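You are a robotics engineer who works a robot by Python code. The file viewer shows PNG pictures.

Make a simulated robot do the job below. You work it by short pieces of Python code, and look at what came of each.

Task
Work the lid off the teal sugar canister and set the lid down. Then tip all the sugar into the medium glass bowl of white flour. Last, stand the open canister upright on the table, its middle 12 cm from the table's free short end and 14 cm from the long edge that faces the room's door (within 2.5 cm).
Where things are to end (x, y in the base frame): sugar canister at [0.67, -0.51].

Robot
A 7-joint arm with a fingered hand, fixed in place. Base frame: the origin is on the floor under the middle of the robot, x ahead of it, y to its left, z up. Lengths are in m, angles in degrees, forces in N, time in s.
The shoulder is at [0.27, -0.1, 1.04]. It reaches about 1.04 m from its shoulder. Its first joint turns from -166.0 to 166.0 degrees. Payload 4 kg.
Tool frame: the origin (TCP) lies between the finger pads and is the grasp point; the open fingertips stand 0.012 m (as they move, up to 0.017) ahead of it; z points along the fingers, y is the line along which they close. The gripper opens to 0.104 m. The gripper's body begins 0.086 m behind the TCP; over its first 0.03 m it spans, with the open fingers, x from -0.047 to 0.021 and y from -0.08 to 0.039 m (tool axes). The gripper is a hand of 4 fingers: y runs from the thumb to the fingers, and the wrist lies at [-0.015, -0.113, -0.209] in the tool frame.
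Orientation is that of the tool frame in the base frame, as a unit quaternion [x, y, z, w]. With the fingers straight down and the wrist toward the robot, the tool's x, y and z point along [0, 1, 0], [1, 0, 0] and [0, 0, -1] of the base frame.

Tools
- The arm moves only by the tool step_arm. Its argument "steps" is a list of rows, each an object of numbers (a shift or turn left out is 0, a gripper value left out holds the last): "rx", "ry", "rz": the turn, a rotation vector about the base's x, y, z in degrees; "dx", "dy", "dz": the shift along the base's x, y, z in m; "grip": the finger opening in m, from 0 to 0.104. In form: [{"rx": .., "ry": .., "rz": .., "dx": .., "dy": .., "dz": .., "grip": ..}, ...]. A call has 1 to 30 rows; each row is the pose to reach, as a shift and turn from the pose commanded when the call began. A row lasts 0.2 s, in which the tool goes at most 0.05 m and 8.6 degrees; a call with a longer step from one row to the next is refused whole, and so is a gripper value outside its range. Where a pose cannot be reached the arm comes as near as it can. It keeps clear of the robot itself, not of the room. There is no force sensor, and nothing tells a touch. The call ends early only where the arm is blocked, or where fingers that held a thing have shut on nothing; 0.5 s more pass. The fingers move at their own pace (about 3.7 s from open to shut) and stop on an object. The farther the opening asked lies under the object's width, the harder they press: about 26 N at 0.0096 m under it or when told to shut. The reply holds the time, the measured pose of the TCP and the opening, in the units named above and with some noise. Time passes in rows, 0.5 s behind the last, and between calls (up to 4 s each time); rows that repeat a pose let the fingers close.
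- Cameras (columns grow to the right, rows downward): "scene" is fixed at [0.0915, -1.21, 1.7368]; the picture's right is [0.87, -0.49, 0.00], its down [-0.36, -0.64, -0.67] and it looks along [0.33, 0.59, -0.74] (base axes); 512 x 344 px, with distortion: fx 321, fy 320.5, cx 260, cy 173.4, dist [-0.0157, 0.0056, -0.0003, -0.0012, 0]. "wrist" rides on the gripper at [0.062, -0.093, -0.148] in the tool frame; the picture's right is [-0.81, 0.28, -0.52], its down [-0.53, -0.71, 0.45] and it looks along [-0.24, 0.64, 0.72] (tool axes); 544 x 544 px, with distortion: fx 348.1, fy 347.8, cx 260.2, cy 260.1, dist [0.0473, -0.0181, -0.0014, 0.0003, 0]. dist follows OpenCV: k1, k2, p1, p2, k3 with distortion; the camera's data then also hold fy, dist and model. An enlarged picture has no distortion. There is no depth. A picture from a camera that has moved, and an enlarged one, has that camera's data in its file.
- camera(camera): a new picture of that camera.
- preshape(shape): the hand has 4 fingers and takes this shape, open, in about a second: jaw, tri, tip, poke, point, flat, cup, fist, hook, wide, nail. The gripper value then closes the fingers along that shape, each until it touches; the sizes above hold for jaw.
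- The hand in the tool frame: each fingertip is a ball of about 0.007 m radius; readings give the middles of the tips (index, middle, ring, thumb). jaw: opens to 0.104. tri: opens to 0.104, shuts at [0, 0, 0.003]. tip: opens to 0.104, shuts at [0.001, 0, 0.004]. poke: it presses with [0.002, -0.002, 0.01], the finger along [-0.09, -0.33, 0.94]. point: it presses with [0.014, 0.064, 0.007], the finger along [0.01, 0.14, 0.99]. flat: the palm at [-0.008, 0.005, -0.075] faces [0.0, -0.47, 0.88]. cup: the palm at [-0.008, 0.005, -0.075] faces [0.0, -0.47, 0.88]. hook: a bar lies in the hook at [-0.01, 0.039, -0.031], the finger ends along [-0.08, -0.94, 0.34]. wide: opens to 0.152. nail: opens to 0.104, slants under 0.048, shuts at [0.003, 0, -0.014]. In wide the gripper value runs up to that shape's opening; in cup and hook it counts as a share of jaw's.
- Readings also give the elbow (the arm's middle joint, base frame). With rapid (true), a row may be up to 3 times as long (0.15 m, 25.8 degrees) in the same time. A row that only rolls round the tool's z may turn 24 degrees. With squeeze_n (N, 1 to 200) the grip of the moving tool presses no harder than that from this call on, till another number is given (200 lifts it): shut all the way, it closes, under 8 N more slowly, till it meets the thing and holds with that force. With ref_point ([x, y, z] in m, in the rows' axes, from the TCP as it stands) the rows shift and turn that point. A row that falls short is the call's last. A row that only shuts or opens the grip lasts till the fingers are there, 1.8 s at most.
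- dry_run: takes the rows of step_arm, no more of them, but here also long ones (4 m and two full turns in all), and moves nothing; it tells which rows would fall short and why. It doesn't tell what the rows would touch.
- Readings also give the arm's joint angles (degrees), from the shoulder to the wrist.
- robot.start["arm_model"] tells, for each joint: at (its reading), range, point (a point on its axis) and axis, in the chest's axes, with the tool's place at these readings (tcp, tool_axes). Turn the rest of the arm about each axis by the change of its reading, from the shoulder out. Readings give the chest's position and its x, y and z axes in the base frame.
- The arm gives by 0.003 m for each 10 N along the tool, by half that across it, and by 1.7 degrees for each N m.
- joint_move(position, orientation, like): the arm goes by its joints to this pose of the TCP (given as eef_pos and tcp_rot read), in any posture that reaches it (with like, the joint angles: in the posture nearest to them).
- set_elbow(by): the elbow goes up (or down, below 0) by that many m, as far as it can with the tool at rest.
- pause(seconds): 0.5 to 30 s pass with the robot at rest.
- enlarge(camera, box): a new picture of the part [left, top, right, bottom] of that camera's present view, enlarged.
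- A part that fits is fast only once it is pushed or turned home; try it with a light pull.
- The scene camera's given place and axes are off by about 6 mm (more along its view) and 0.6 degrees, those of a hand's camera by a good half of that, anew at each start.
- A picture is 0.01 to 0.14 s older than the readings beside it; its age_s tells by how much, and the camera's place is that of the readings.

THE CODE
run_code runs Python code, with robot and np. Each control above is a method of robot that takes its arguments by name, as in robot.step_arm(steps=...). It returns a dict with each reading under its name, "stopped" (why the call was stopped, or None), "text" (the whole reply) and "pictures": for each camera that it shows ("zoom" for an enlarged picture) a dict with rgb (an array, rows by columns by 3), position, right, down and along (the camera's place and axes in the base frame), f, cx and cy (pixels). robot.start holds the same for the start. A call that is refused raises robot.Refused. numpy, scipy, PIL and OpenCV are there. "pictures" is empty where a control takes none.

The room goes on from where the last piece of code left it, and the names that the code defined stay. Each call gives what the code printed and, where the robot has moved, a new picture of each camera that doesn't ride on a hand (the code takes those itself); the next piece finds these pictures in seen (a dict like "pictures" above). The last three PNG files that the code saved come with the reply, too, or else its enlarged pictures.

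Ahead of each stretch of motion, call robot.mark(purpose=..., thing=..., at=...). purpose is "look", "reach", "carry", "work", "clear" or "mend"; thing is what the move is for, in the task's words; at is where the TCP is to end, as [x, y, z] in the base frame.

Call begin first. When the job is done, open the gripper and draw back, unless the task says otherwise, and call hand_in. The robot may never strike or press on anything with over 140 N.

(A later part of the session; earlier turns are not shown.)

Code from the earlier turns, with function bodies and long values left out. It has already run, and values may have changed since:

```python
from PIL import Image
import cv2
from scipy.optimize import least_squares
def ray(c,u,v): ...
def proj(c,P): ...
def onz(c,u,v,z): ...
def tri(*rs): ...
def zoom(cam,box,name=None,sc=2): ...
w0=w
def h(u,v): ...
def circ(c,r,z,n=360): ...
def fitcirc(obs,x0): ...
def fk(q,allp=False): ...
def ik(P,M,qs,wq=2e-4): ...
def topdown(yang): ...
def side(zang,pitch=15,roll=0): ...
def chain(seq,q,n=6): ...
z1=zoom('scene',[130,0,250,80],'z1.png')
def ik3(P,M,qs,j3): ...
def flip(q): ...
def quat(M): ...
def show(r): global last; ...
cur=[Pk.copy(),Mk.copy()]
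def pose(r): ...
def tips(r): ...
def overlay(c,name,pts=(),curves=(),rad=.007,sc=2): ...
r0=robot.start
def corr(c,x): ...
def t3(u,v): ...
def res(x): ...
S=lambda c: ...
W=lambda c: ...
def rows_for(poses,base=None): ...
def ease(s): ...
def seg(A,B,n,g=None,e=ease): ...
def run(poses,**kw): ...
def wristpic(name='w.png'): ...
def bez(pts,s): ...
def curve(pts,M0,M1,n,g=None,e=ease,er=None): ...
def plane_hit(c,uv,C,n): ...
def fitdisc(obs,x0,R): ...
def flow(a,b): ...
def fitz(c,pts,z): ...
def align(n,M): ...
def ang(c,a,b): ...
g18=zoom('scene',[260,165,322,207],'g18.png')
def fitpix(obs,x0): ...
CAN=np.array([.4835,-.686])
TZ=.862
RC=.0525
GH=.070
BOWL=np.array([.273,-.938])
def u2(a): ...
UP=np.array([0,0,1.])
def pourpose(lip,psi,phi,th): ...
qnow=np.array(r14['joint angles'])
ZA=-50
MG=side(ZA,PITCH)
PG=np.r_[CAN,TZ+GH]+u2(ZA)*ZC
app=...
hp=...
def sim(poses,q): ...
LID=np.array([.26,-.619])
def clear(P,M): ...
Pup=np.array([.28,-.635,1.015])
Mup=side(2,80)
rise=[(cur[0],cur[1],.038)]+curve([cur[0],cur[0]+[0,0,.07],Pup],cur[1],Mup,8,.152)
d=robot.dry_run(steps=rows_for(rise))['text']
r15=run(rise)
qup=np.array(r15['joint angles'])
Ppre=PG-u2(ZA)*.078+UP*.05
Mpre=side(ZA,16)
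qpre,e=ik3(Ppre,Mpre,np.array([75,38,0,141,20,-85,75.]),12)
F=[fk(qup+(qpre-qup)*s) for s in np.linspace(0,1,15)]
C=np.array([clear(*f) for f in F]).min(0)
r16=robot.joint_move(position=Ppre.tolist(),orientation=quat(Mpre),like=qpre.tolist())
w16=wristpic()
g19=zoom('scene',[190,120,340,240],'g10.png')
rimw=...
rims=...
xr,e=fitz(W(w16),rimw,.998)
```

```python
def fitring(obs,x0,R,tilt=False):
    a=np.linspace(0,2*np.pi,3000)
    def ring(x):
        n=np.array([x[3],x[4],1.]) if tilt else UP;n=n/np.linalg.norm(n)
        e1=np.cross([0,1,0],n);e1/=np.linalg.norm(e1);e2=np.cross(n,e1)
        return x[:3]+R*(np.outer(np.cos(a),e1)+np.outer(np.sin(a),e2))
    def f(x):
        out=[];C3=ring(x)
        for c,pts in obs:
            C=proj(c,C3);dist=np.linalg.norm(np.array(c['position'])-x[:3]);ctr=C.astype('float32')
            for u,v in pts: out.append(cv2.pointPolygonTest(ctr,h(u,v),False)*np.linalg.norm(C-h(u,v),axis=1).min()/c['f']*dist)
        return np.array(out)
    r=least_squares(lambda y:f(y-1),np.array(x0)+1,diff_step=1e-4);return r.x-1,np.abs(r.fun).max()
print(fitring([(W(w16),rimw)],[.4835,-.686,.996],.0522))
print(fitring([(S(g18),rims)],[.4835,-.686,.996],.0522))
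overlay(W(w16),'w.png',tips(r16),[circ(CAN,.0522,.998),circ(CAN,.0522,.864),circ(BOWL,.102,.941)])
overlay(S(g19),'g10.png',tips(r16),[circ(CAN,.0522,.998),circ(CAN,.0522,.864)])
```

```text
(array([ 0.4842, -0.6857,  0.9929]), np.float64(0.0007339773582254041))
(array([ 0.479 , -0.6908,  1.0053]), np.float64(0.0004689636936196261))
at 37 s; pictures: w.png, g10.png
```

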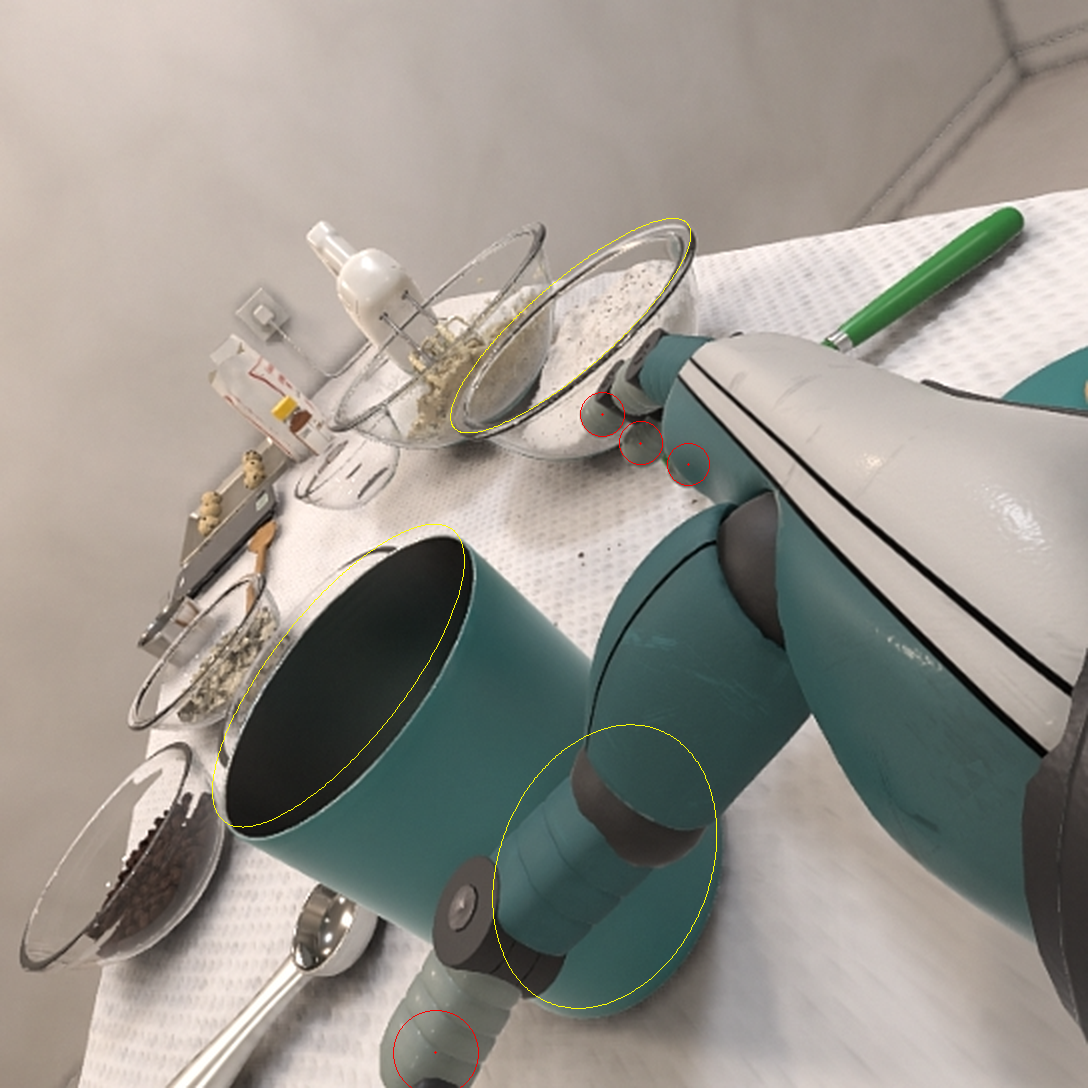

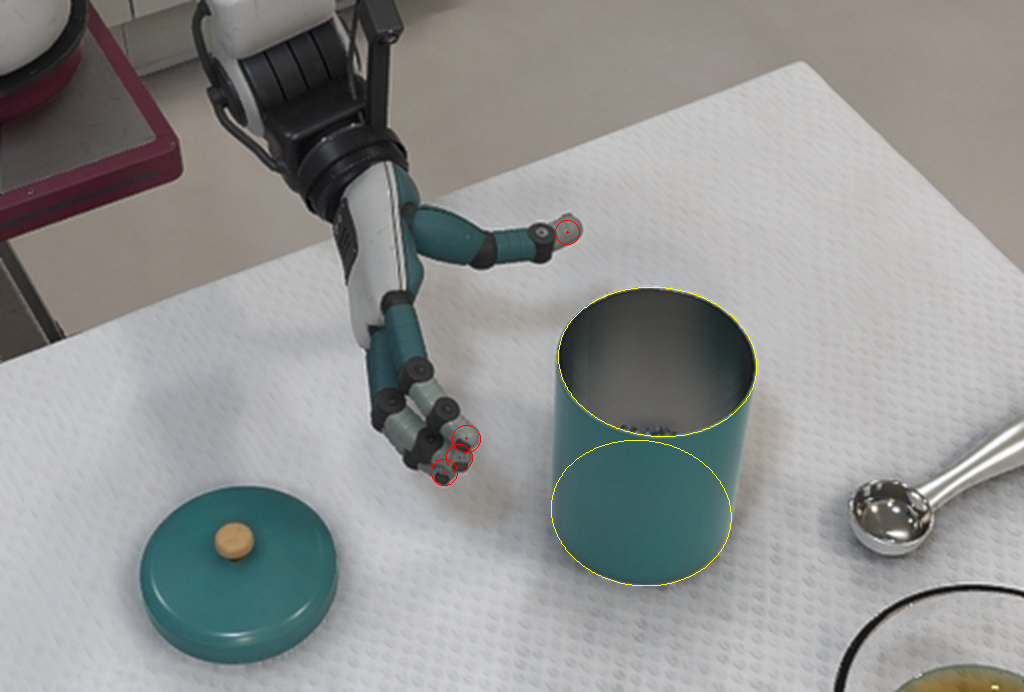

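```python
CAN=np.array([.4838,-.6858])
PG=np.r_[CAN,TZ+GH-.002]+u2(ZA)*.013
app=curve([cur[0],PG-u2(ZA)*.04+UP*.005,PG],cur[1],MG,10,None)
app=[(P,M,.152 if i<7 else .134) for i,(P,M,g) in enumerate(app)]
d=robot.dry_run(steps=rows_for(app))['text'];print(d);assert 'every row' in d
robot.mark(purpose='reach',thing='sugar canister',at=PG.tolist())
r17=run(app)
w17=wristpic();g20=zoom('scene',[235,150,340,225],'g10.png')
```

```text
every row is in reach
fingertips at the last pose, as now bent (base frame): [[0.421, -0.739, 0.938], [0.419, -0.738, 0.921], [0.415, -0.733, 0.905], [0.546, -0.63, 0.933]]
{'stopped': None, 'time_s': 39.4, 'eef_pos': [0.4921, -0.6958, 0.9303], 'tcp_rot': [0.695, -0.325, 0.581, 0.272], 'width': 0.1426, 'shape': 'wide', 'fingertips': [[0.0062, 0.0744, -0.0076], [-0.0107, 0.0764, -0.0075], [-0.0263, 0.072, -0.0077], [0.0003, -0.0752, -0.0091]], 'joint angles': [73.6, 43.5, 10.7, 130.6, 22.9, -78.8, 74.6]}
at 40 s; pictures: scene, w.png, g10.png
```

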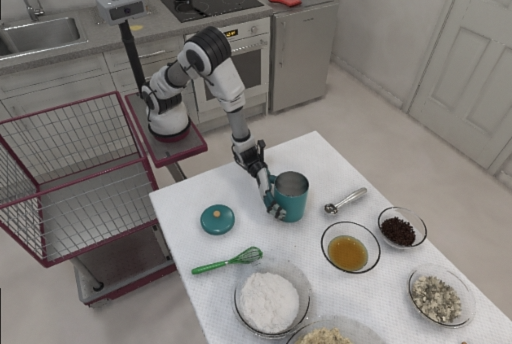

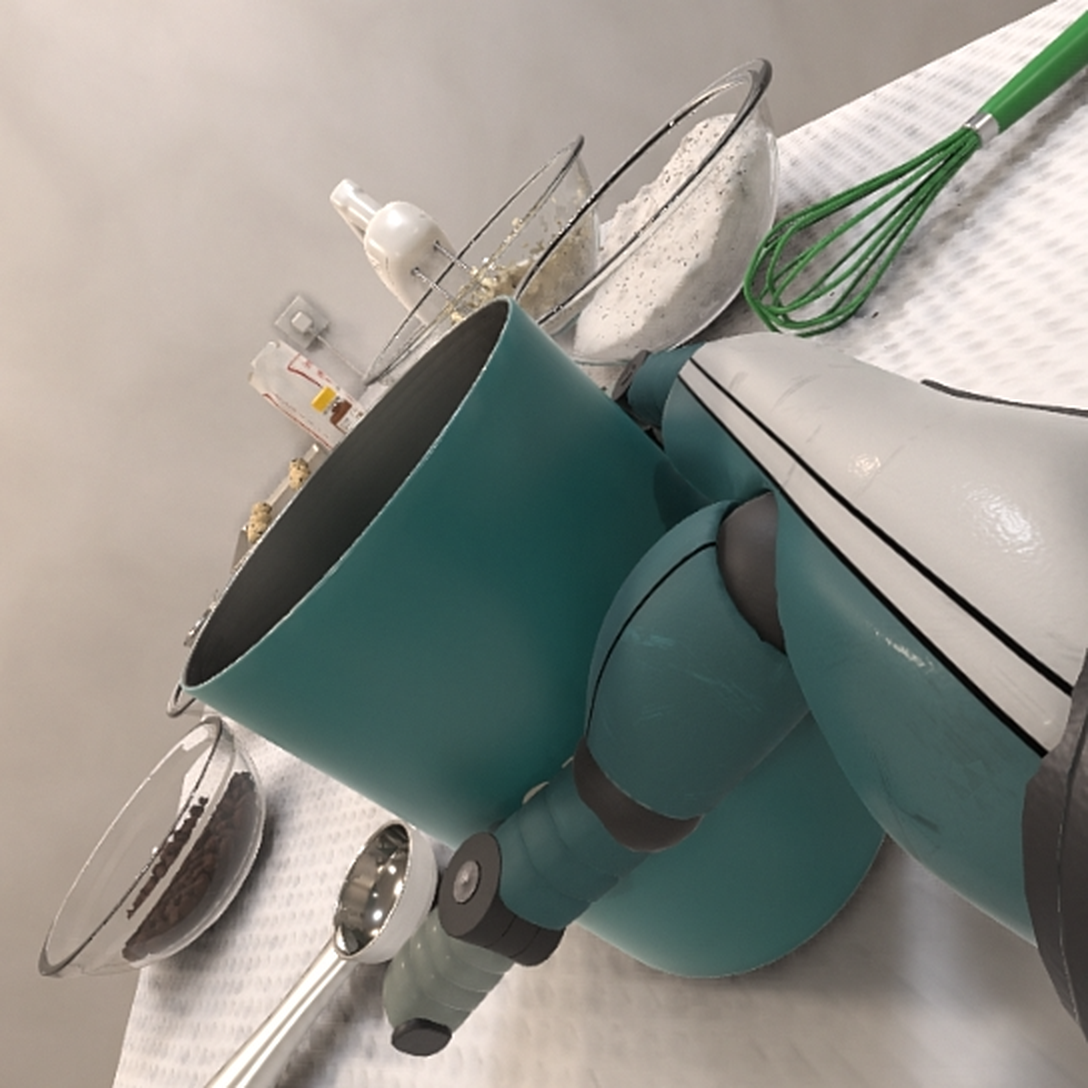

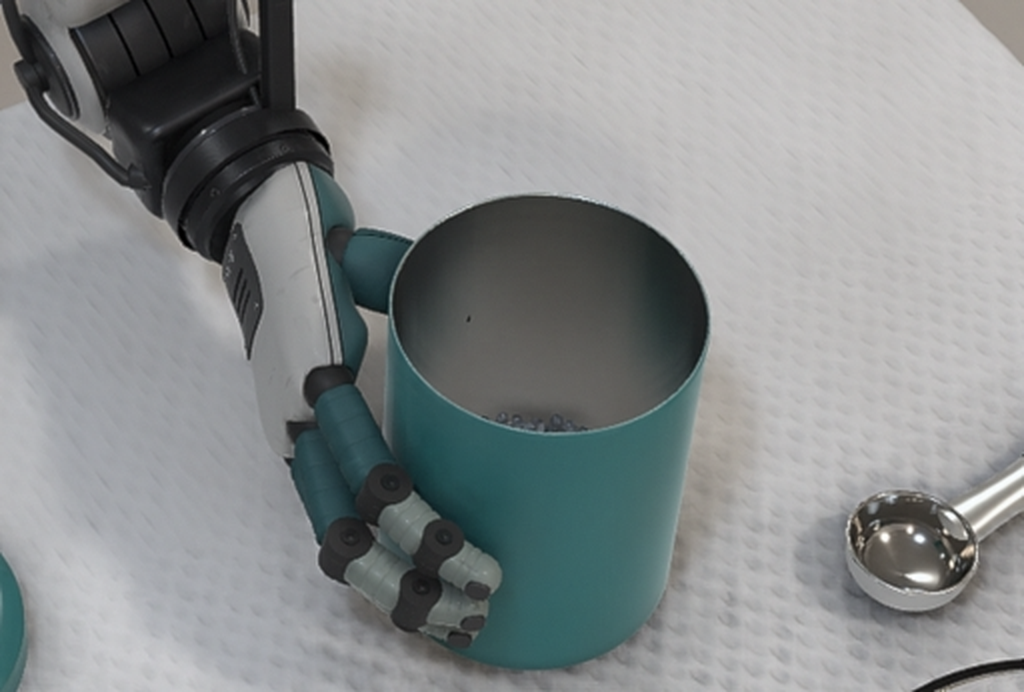

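```python
rims2=[(391,305),(410,245),(470,206),(550,194),(630,212),(690,262),(709,320),(690,378),(630,420),(550,433),(470,412),(412,365)]
print(fitz(S(g20),rims2,.998),fitz(S(g18),rims,.998))
rimw2=[(185,685),(215,610),(290,500),(370,405),(450,328),(505,297),(505,335),(470,400),(400,495),(320,587),(240,662)]
xw,e=fitring([(W(w17),rimw2)],[.4835,-.686,.996],.0522);Pm,Mm=pose(r17);print(xw,e,(np.r_[xw[:2],Pm[2]]-Pm)@Mm)
P0,M0=pose(r0)
def intool(c,uv,r,xt):
    P,M=pose(r);return (plane_hit(c,h(*uv),P+M[:,0]*xt,M[:,0])-P)@M
for nm,uv,xt in (('tip',(476,470),0),('IPcap',(495,405),-.009),('MCP',(496,291),0),('base',(510,195),0),('ring tip',(838,416),-.028),('ring DIP',(843,372),-.036),('ring PIP',(820,298),-.04),('ring MCP',(738,197),-.035)):
    print(nm,intool(S(z1),uv,r0,xt))
for nm,uv,xt in (('IPcap',(452,838),.009),('MCP',(590,768),0),('CMC',(790,580),0),('idx DIP',(552,465),.014),('idx PIP',(592,436),.016)):
    print('w',nm,intool(W(w0),uv,r0,xt))
for nm,uv,xt in (('IPcap',(466,880),.009),('MCP',(636,795),0)):
    print('now',nm,intool(W(w17),uv,r17,xt))
for nm,uv,xt in (('tip',(478,572),.006),('DIP',(443,537),.014),('PIP',(388,483),.016),('MCP',(330,385),.008)):
    print('now idx',nm,intool(S(g20),uv,r17,xt))
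```

```text
(array([ 0.4845, -0.6916,  0.0523]), np.float64(0.0007820198273180701)) (array([ 0.4829, -0.6857,  0.0528]), np.float64(0.00044513105847974327))
[ 0.4837 -0.6901  0.9933] 0.0006651452654803547 [-0.0017  0.0028 -0.0096]
tip [ 0.     -0.0596  0.0022]
IPcap [-0.009  -0.052  -0.0222]
MCP [-0.     -0.0429 -0.0538]
base [ 0.     -0.0334 -0.0818]
ring tip [-0.028   0.0599 -0.0003]
ring DIP [-0.036   0.0595 -0.019 ]
ring PIP [-0.04    0.0517 -0.0469]
ring MCP [-0.035   0.0288 -0.0815]
w IPcap [ 0.009  -0.0544 -0.018 ]
w MCP [ 0.     -0.0422 -0.0455]
w CMC [ 0.     -0.0218 -0.0884]
w idx DIP [ 0.014   0.0522 -0.0115]
w idx PIP [ 0.016   0.0411 -0.0379]
now IPcap [ 0.009  -0.0621 -0.0316]
now MCP [-0.     -0.049  -0.0613]
now idx tip [ 0.006   0.0702 -0.0083]
now idx DIP [ 0.014   0.0684 -0.0232]
now idx PIP [ 0.016   0.0585 -0.0469]
now idx MCP [ 0.008   0.0245 -0.079 ]
at 40 s; pictures: none, as the robot has not moved
```

```python
def hitcyl(c,uv,C,R):
    o,d=ray(c,*h(*uv));a=d[:2]@d[:2];b=2*d[:2]@(o[:2]-C);cc=(o[:2]-C)@(o[:2]-C)-R*R
    return o+d*(-b+np.sqrt(b*b-4*a*cc))/(2*a)
Ph=hitcyl(S(g20),(468,318),np.array([.4845,-.6916]),.0515);print(Ph,(Ph-Pm)@Mm)
g21=zoom('scene',[255,165,315,205],'g10.png')
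g22=zoom('wrist',[260,160,420,320],'g9.png')
g23=zoom('wrist',[180,330,390,540],'g8.png')
```

```text
[ 0.4883 -0.6402  0.9386] [ 0.0002 -0.0327 -0.0459]
at 40 s; pictures: g10.png, g9.png, g8.png
```

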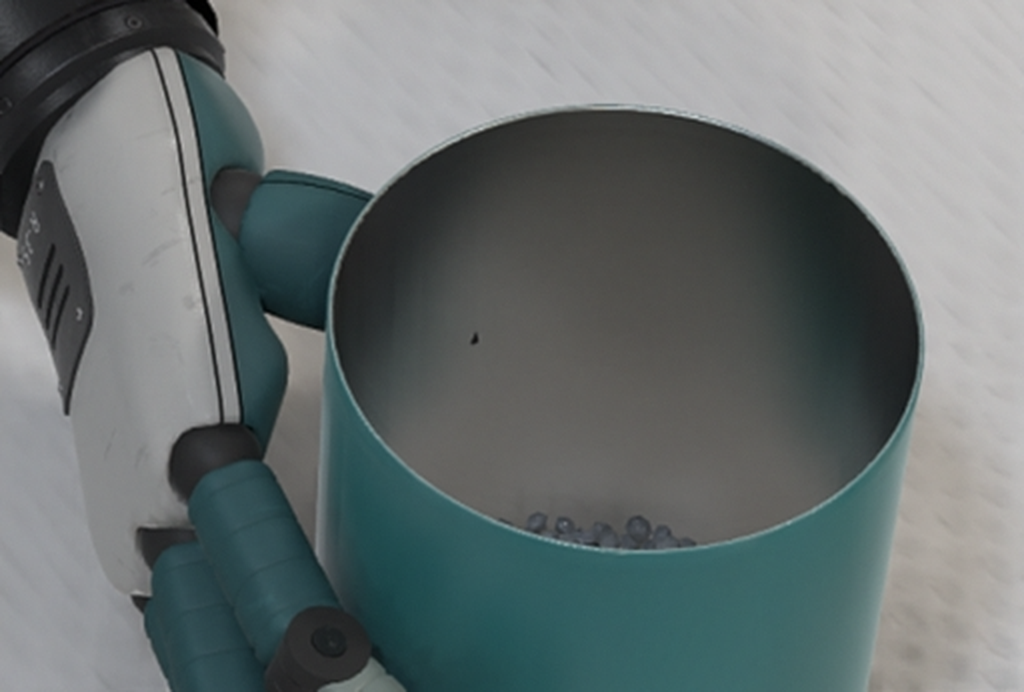

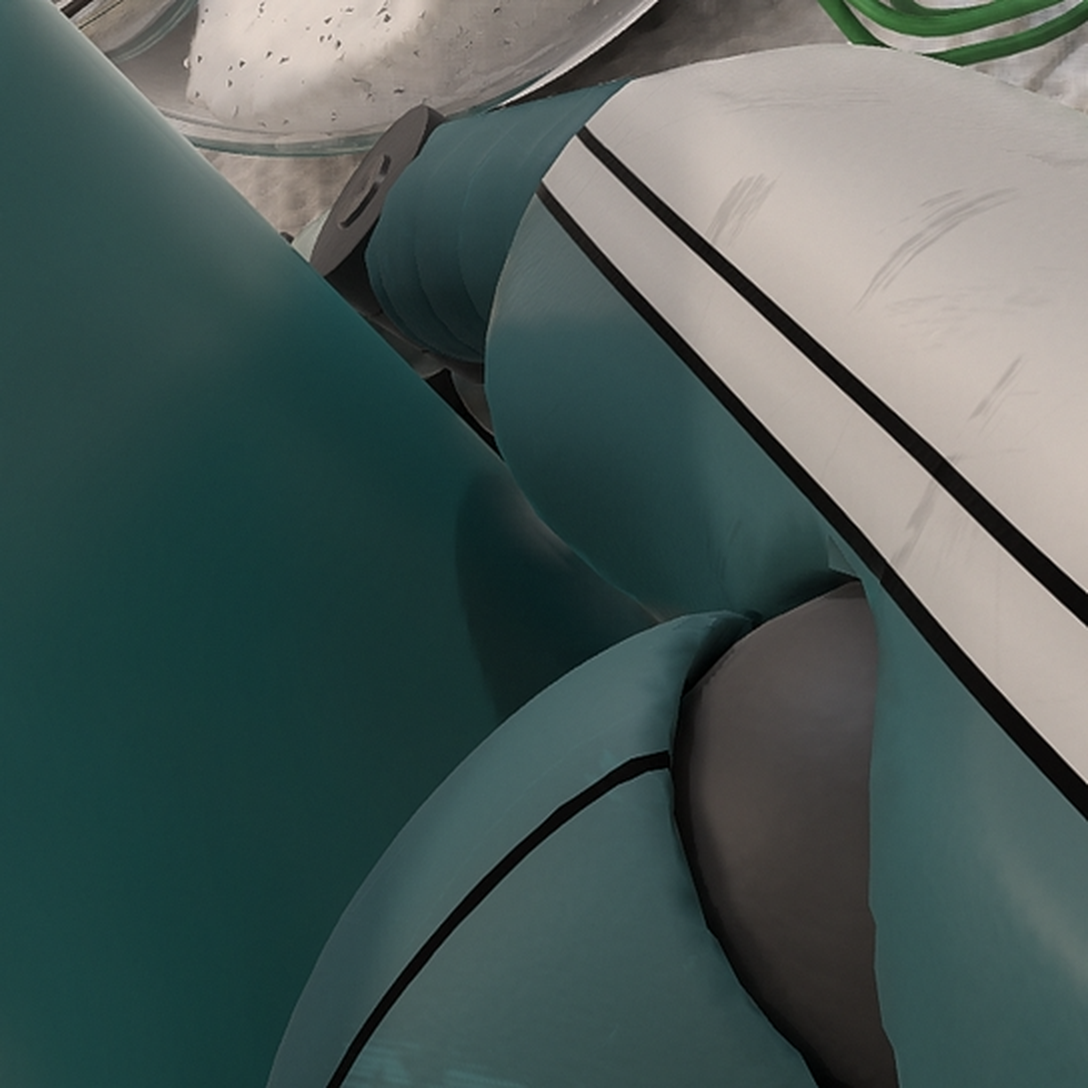

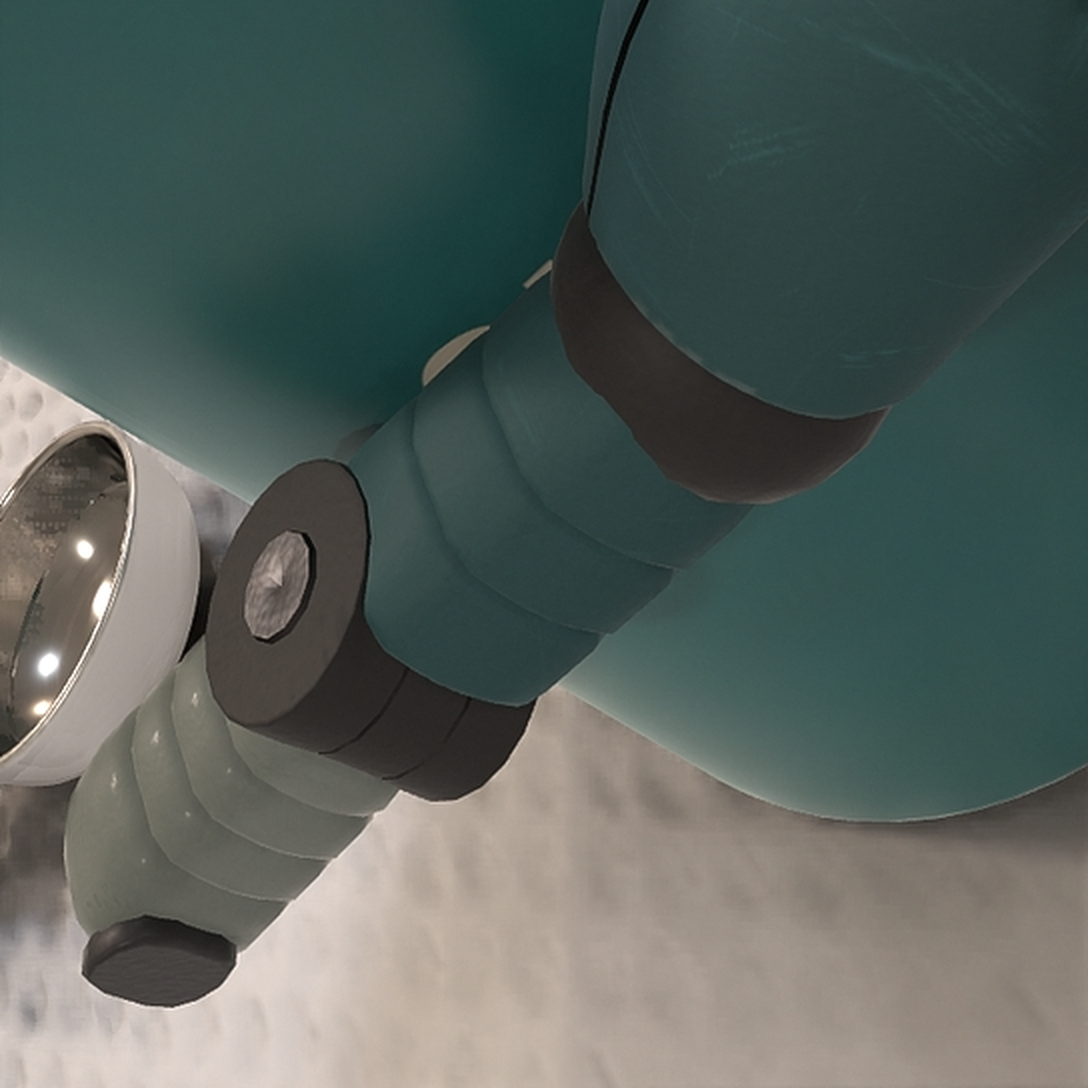

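```python
PG=cur[0]+MG[:,1]*.0012-u2(ZA)*.0088
robot.mark(purpose='reach',thing='sugar canister',at=PG.tolist())
r18=run(seg(cur,(PG,MG),3,.120)+[(PG,MG,.085)],squeeze_n=16)
w18=wristpic();g24=zoom('scene',[235,150,340,225],'g10.png');k18=zoom('wrist',[80,130,320,370],'g9.png')
```

```text
{'stopped': None, 'time_s': 41.6, 'eef_pos': [0.4873, -0.6887, 0.9309], 'tcp_rot': [0.695, -0.324, 0.58, 0.273], 'width': 0.0975, 'shape': 'wide', 'fingertips': [[0.0063, 0.0584, 0.002], [-0.0107, 0.057, 0.0041], [-0.0271, 0.0577, -0.0002], [-0.0002, -0.0588, 0.0012]], 'joint angles': [73.8, 43.2, 10.4, 131.9, 22.3, -79.8, 75.2]}
at 42 s; pictures: scene, w.png, g10.png, g9.png
```

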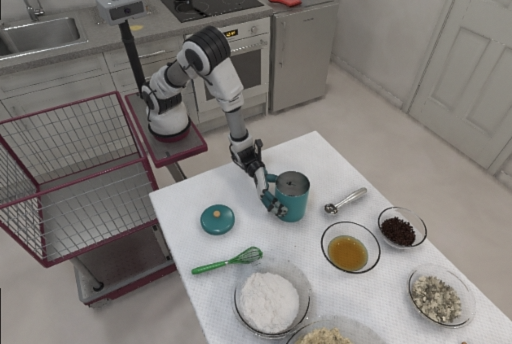

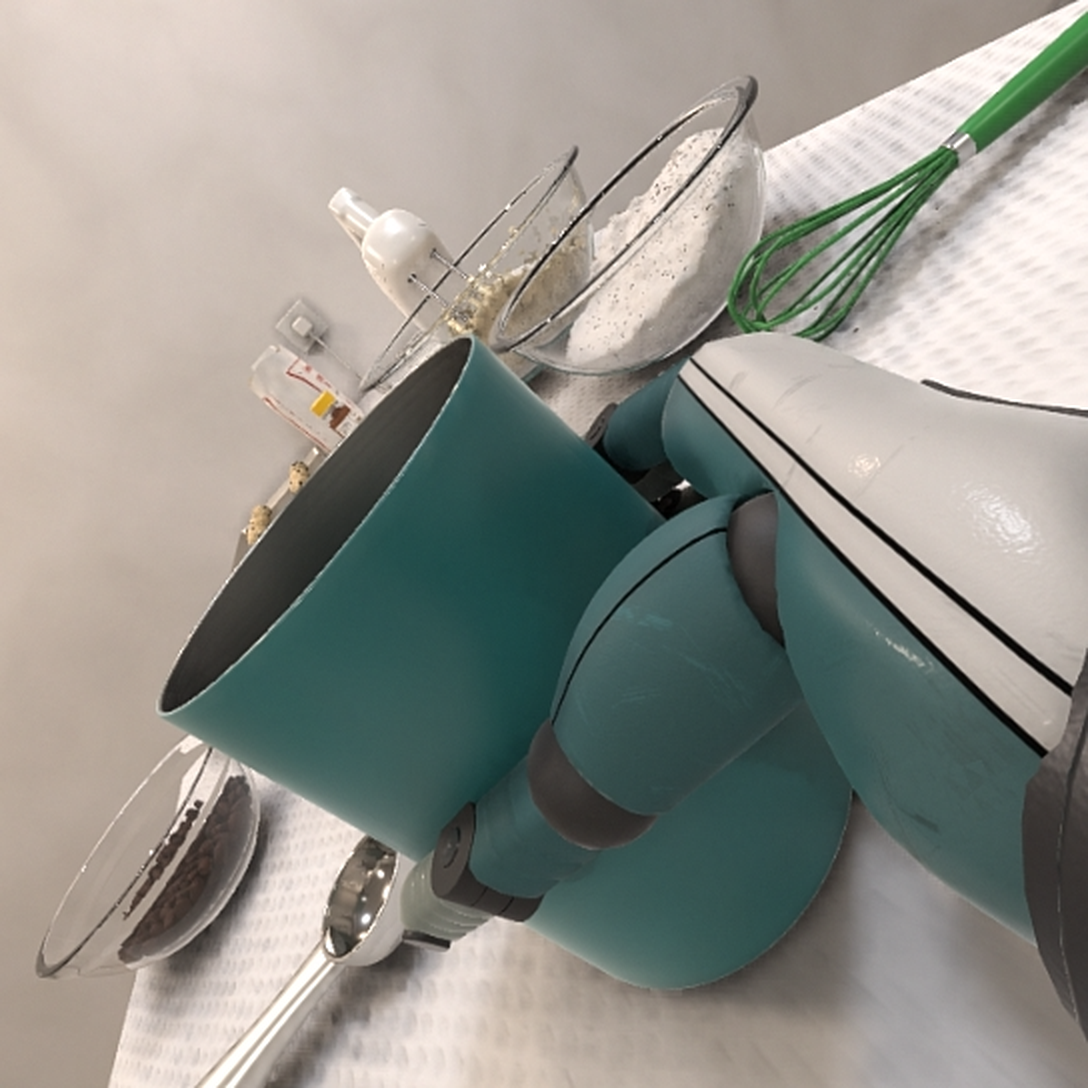

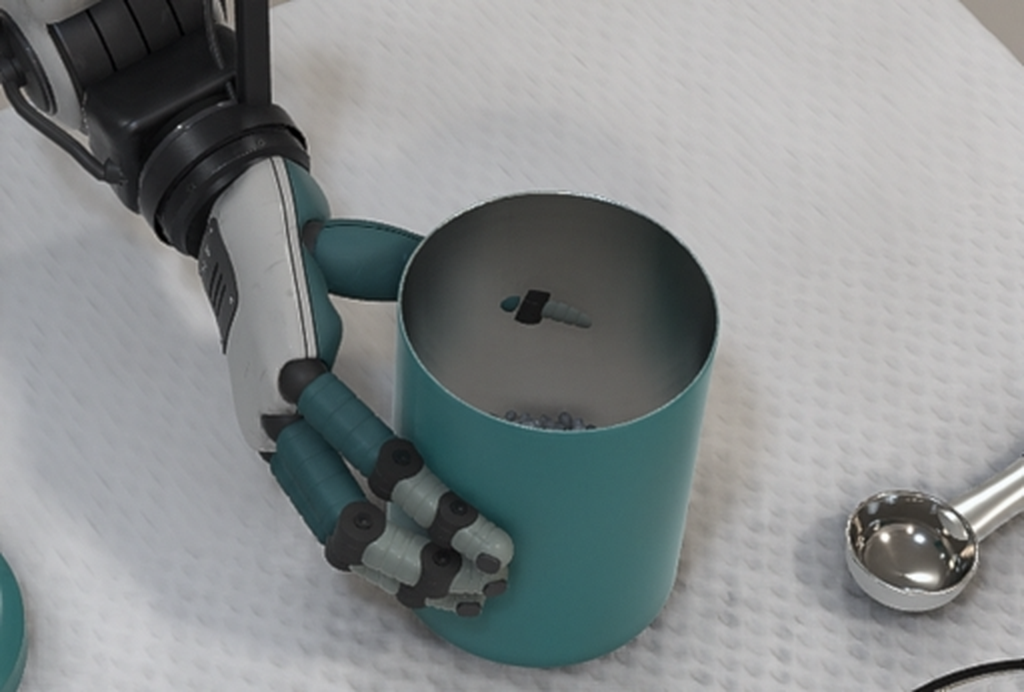

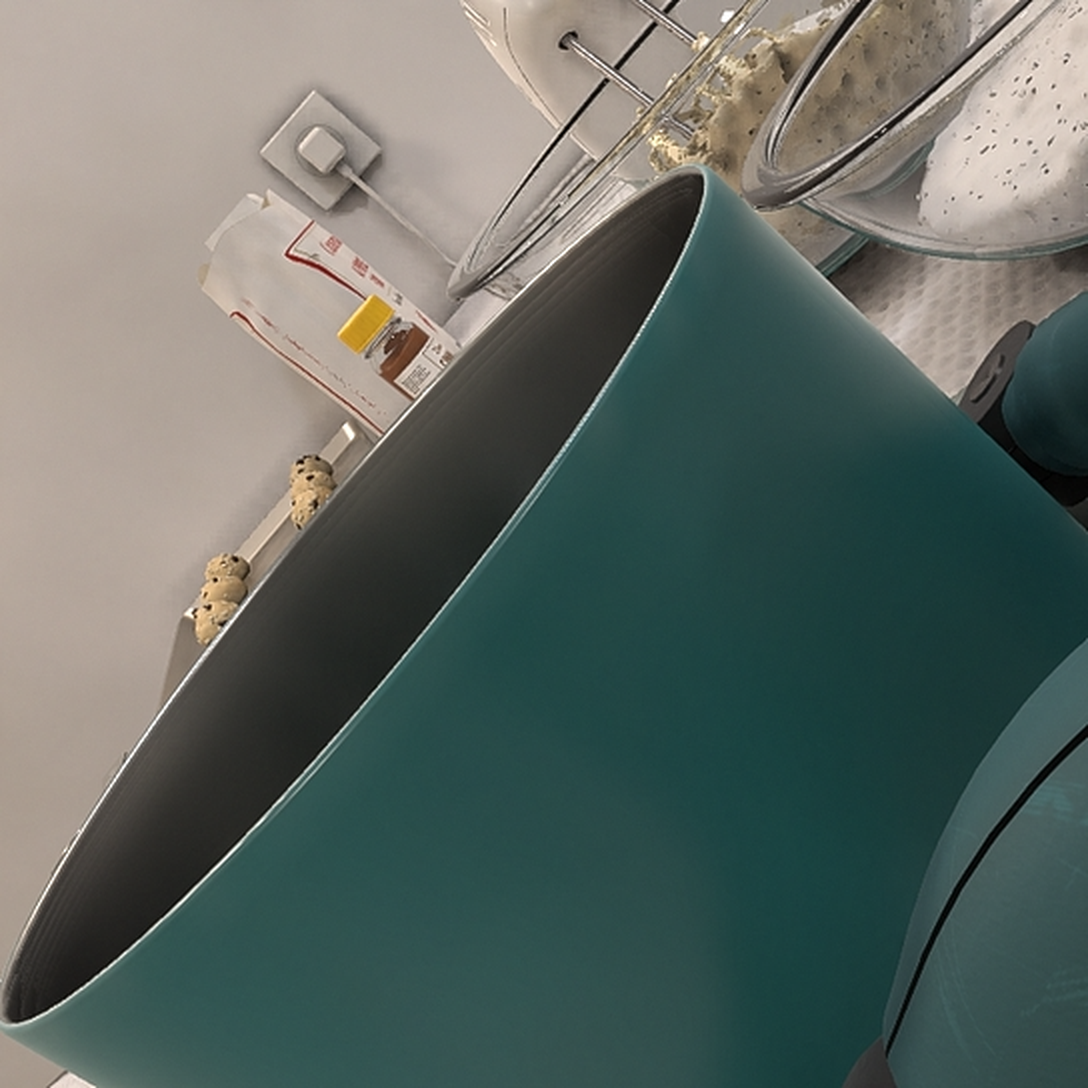

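```python
robot.mark(purpose='carry',thing='sugar canister',at=(PG+UP*.01).tolist())
r19=run(seg(cur,(PG+UP*.010,MG),6))
w19=wristpic();g25=zoom('scene',[235,150,340,225],'g10.png');k19=zoom('wrist',[80,130,320,370])
def cmp(a,b,name='d.png'):
    A,B=flow(a,b);A=(A-A.mean())/A.std();B=(B-B.mean())/B.std()
    Image.fromarray(np.clip(np.stack([A,B,B],-1)*50+128,0,255).astype('uint8')).resize((A.shape[1]*2,A.shape[0]*2),Image.LANCZOS).save(name)
cmp(k18,k19)
```

```text
{'stopped': None, 'time_s': 43.3, 'eef_pos': [0.4845, -0.6904, 0.9405], 'tcp_rot': [0.696, -0.324, 0.581, 0.272], 'width': 0.0971, 'shape': 'wide', 'fingertips': [[0.0063, 0.0605, 0.0022], [-0.0121, 0.0561, 0.0041], [-0.0278, 0.0558, 0.0003], [-0.0011, -0.0604, 0.0005]], 'joint angles': [74.0, 41.6, 10.5, 132.3, 22.5, -78.5, 74.9]}
at 43 s; pictures: scene, w.png, g10.png, d.png
```

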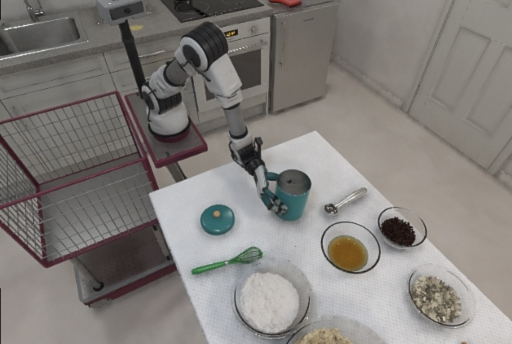

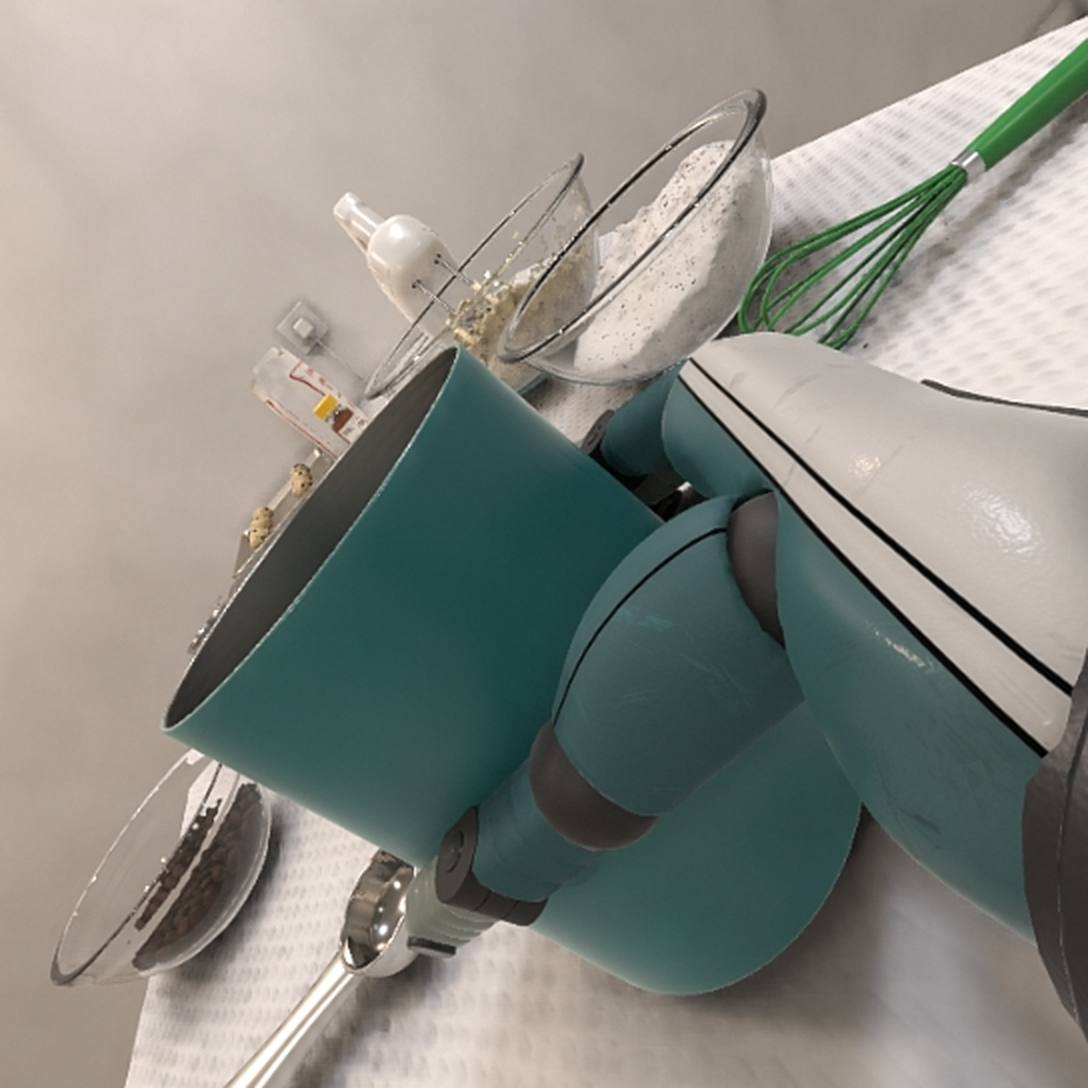

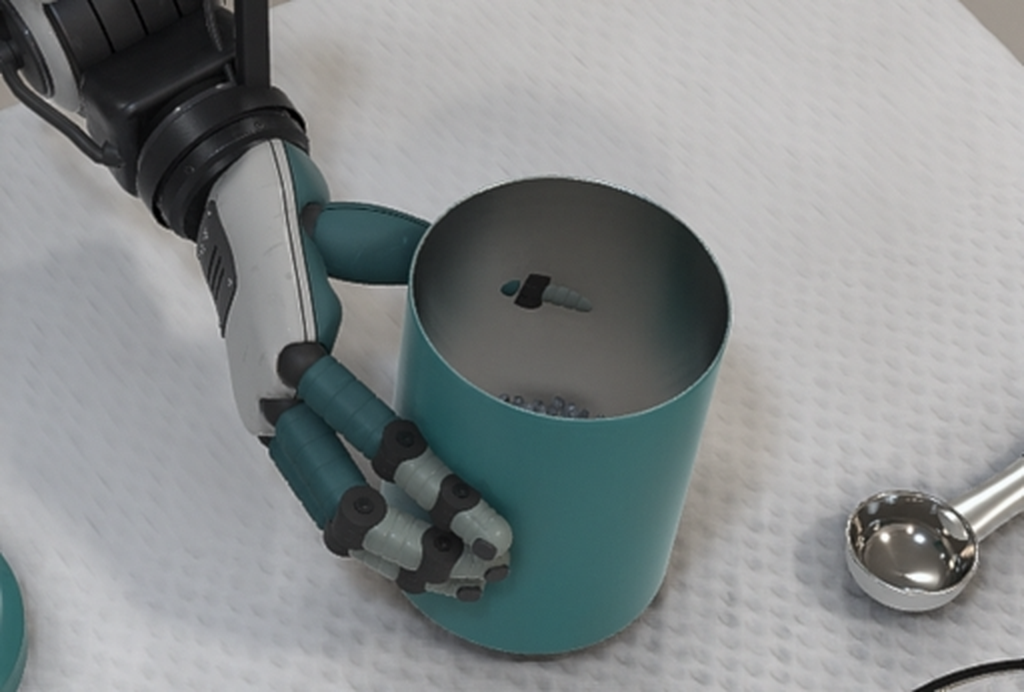

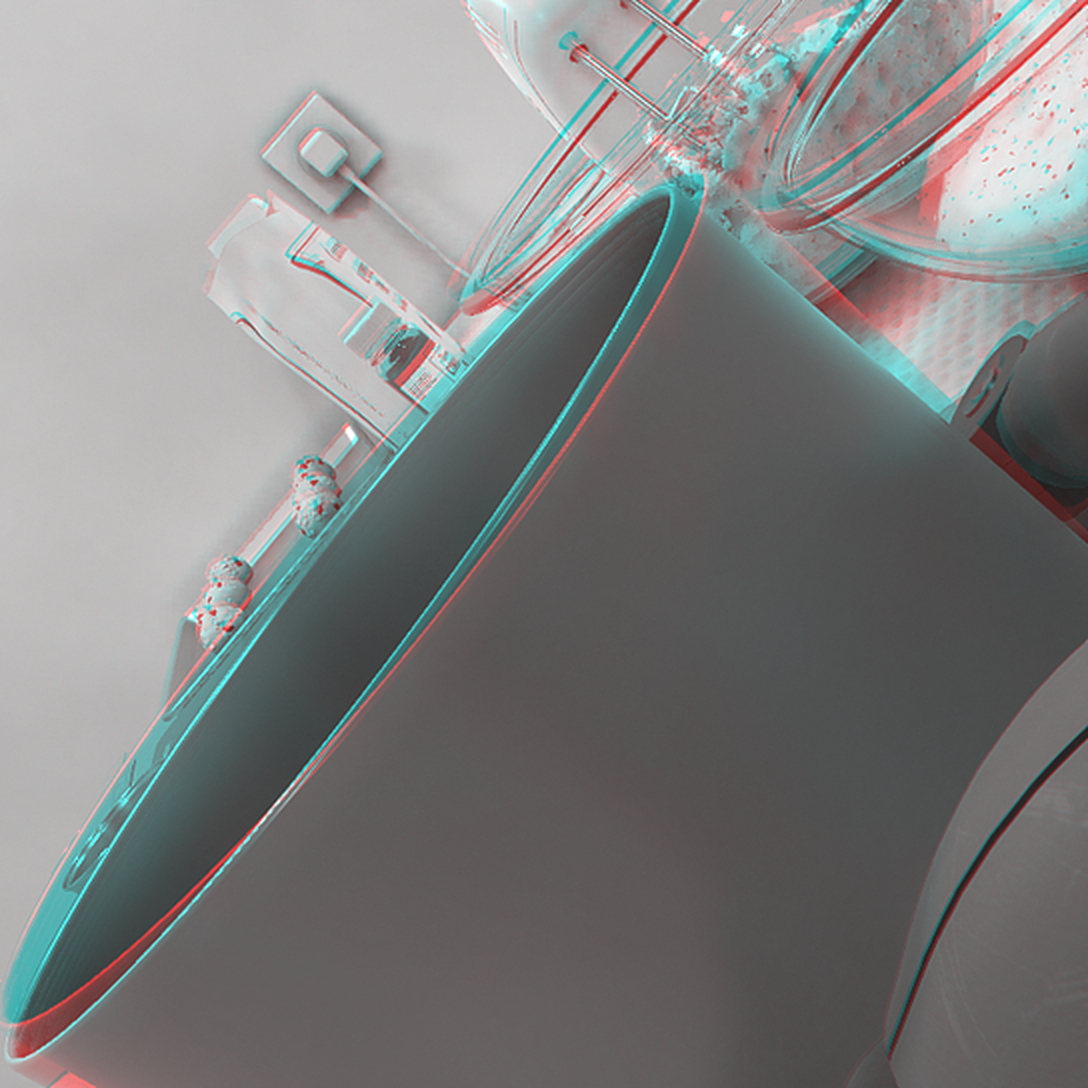

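```python
r20=robot.pause(seconds=2.0);show(r20)
w20=wristpic();g26=zoom('scene',[235,150,340,225],'g10.png');k20=zoom('wrist',[80,130,320,370])
cmp(k19,k20)
```

```text
{'stopped': None, 'time_s': 45.3, 'eef_pos': [0.4845, -0.6905, 0.9406], 'tcp_rot': [0.696, -0.324, 0.581, 0.272], 'width': 0.104, 'shape': 'wide', 'fingertips': [[0.0063, 0.0605, 0.0022], [-0.0121, 0.0561, 0.0041], [-0.0278, 0.0558, 0.0003], [-0.0005, -0.0599, 0.0009]], 'joint angles': [73.9, 41.6, 10.5, 132.3, 22.5, -78.5, 74.9]}
at 45 s; pictures: scene, w.png, g10.png, d.png
```

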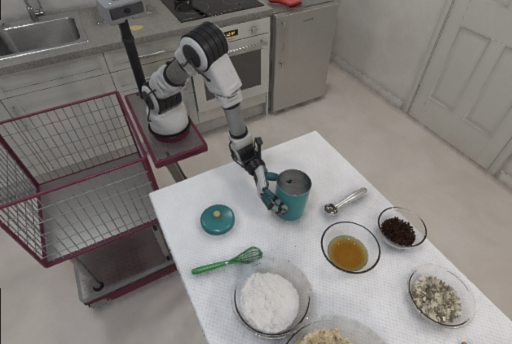

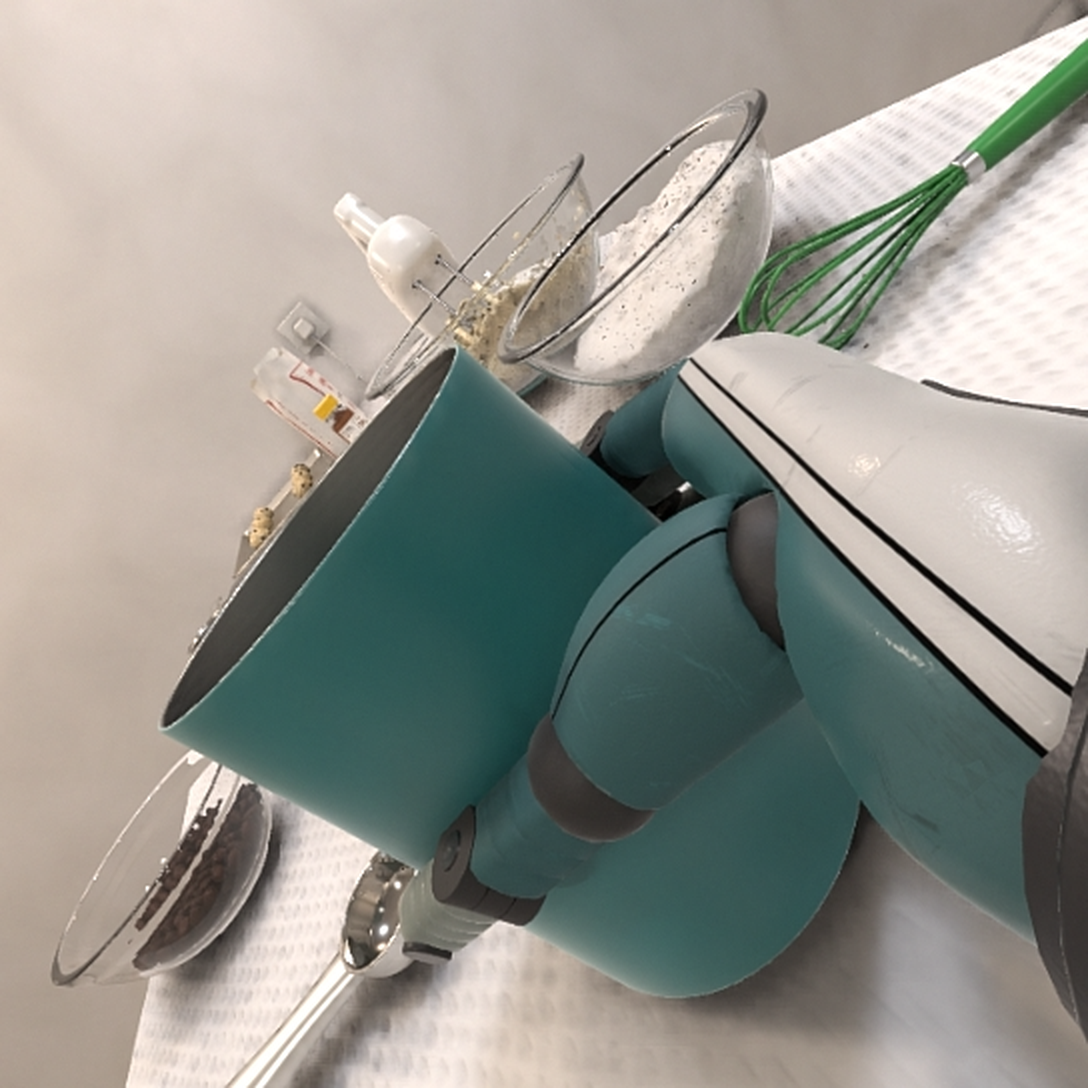

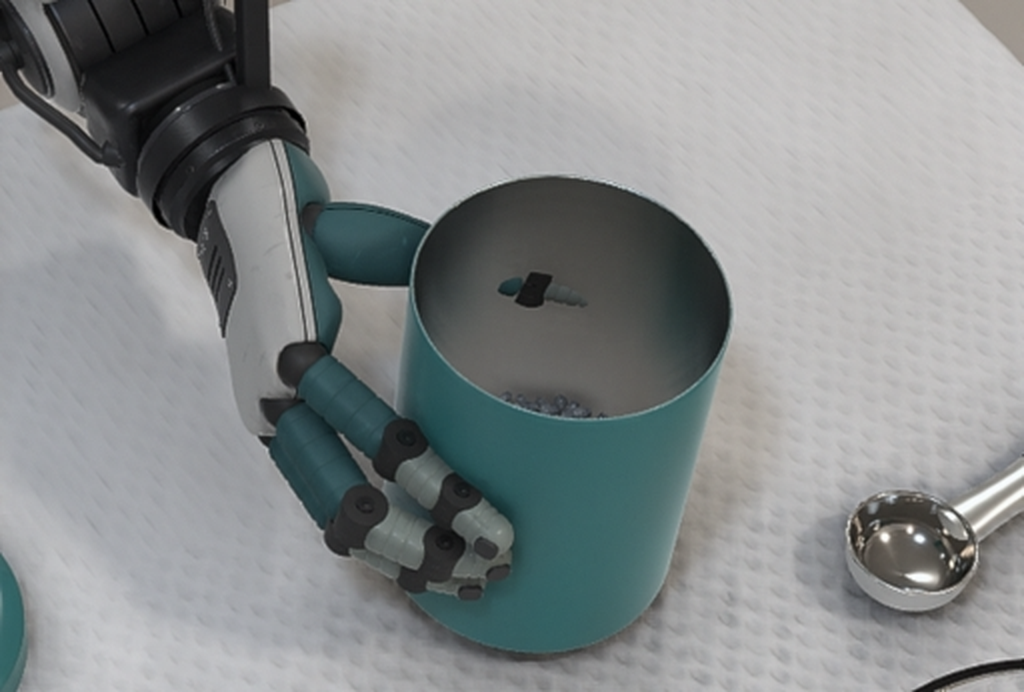

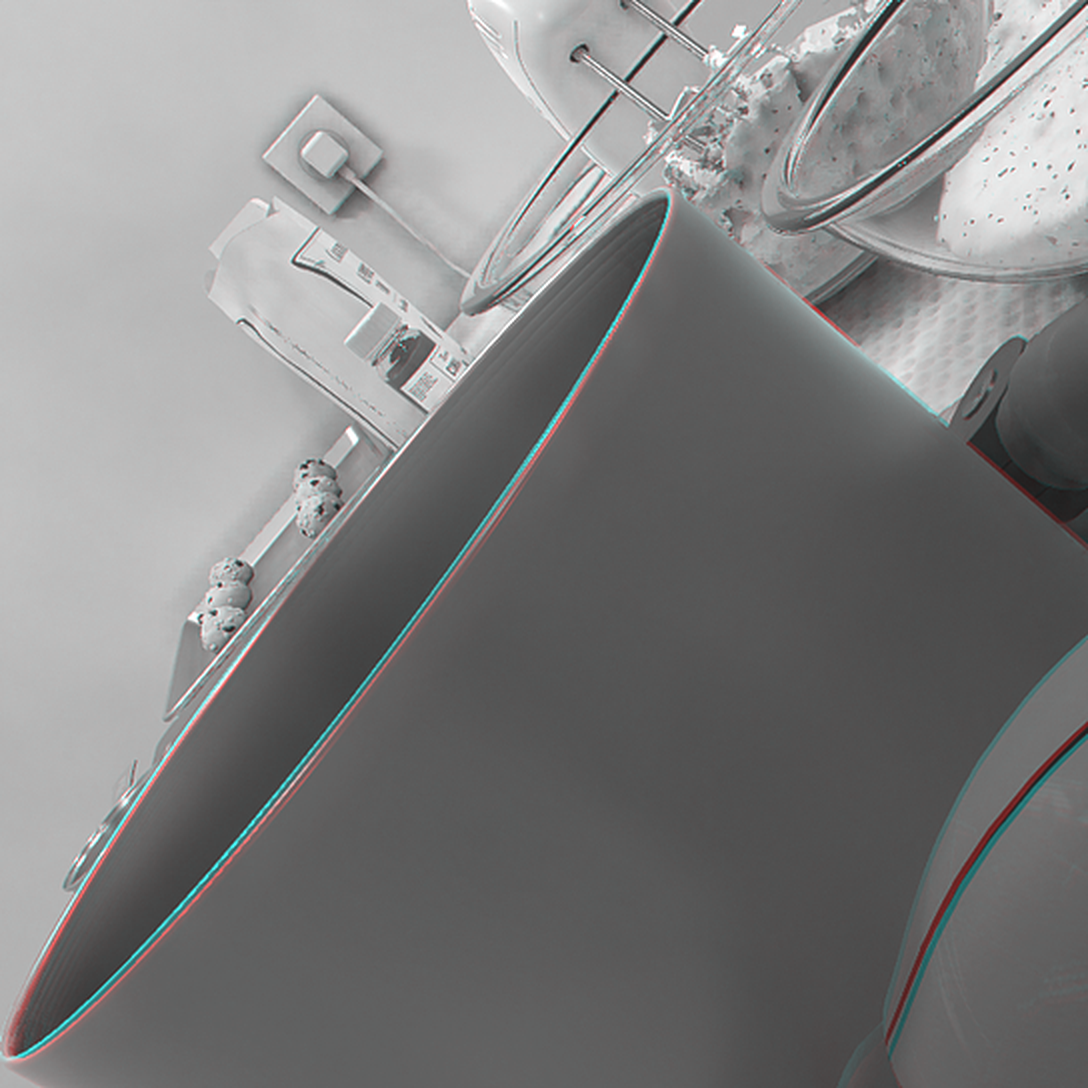

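```python
def ring3(C,n,R,N=2000):
    n=np.array(n)/np.linalg.norm(n);e1=np.cross([0.3,1,0.1],n);e1/=np.linalg.norm(e1);e2=np.cross(n,e1);a=np.linspace(0,2*np.pi,N)
    return C+R*(np.outer(np.cos(a),e1)+np.outer(np.sin(a),e2))
def fitcan(obs,C0,n0):
    n0=np.array(n0,float);e1=np.cross([0.3,1,0.1],n0);e1/=np.linalg.norm(e1);e2=np.cross(n0,e1)
    def nn(x):
        n=n0+e1*x[3]+e2*x[4];return n/np.linalg.norm(n)
    def f(x):
        out=[];n=nn(x)
        for c,kind,pts in obs:
            C=proj(c,ring3(x[:3]-n*(0 if kind=='rim' else .1325),n,.0523));dist=np.linalg.norm(np.array(c['position'])-x[:3]);ctr=C.astype('float32')
            for u,v in pts: out.append(cv2.pointPolygonTest(ctr,h(u,v),True)/c['f']*dist)
        return np.array(out)
    r=least_squares(lambda y:f(y-2),np.r_[C0,0,0]+2,diff_step=1e-4);x=r.x-2;return x[:3],nn(x),np.abs(r.fun).max()
ow=[(W(k20),'rim',[(5,1050),(60,925),(170,750),(300,570),(440,395),(560,268),(640,200),(672,200),(650,280),(580,400),(470,555),(330,735),(200,880),(80,1012)]),(W(w20),'bot',[(625,985),(690,997),(760,970),(820,910),(852,845)])]
os_=[(S(g26),'rim',[(412,285),(432,225),(490,188),(560,176),(650,197),(712,250),(733,315),(712,373),(650,411),(585,420),(500,400),(435,350)]),(S(g26),'bot',[(420,608),(470,640),(540,653),(610,636),(660,590)])]
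Pm,Mm=pose(r20)
for o in (ow,os_,ow+os_):
    C,n,e=fitcan(o,[.487,-.692,1.003],UP);print(C,n,round(e,4),'tool',(C-Pm)@Mm,n@Mm,'lowest',ring3(C-n*.135,n,.051)[:,2].min())
```

```text
[ 0.4908 -0.694   1.0021] [ 0.0254 -0.0375  0.999 ] 0.0007 tool [ 0.0617 -0.0025 -0.0043] [ 0.9911  0.0067 -0.1331] lowest 0.8649126309749243
[ 0.4892 -0.6967  1.0079] [ 0.0331 -0.0396  0.9987] 0.0006 tool [ 0.0676  0.0005 -0.0043] [ 0.9919  0.0022 -0.1267] lowest 0.8704007344983875
[ 0.4917 -0.6932  1.0024] [ 0.0311 -0.0336  0.9989] 0.001 tool [ 0.062  -0.0037 -0.0044] [ 0.9912 -0.0002 -0.1325] lowest 0.8651614077224277
at 45 s; pictures: none, as the robot has not moved
```

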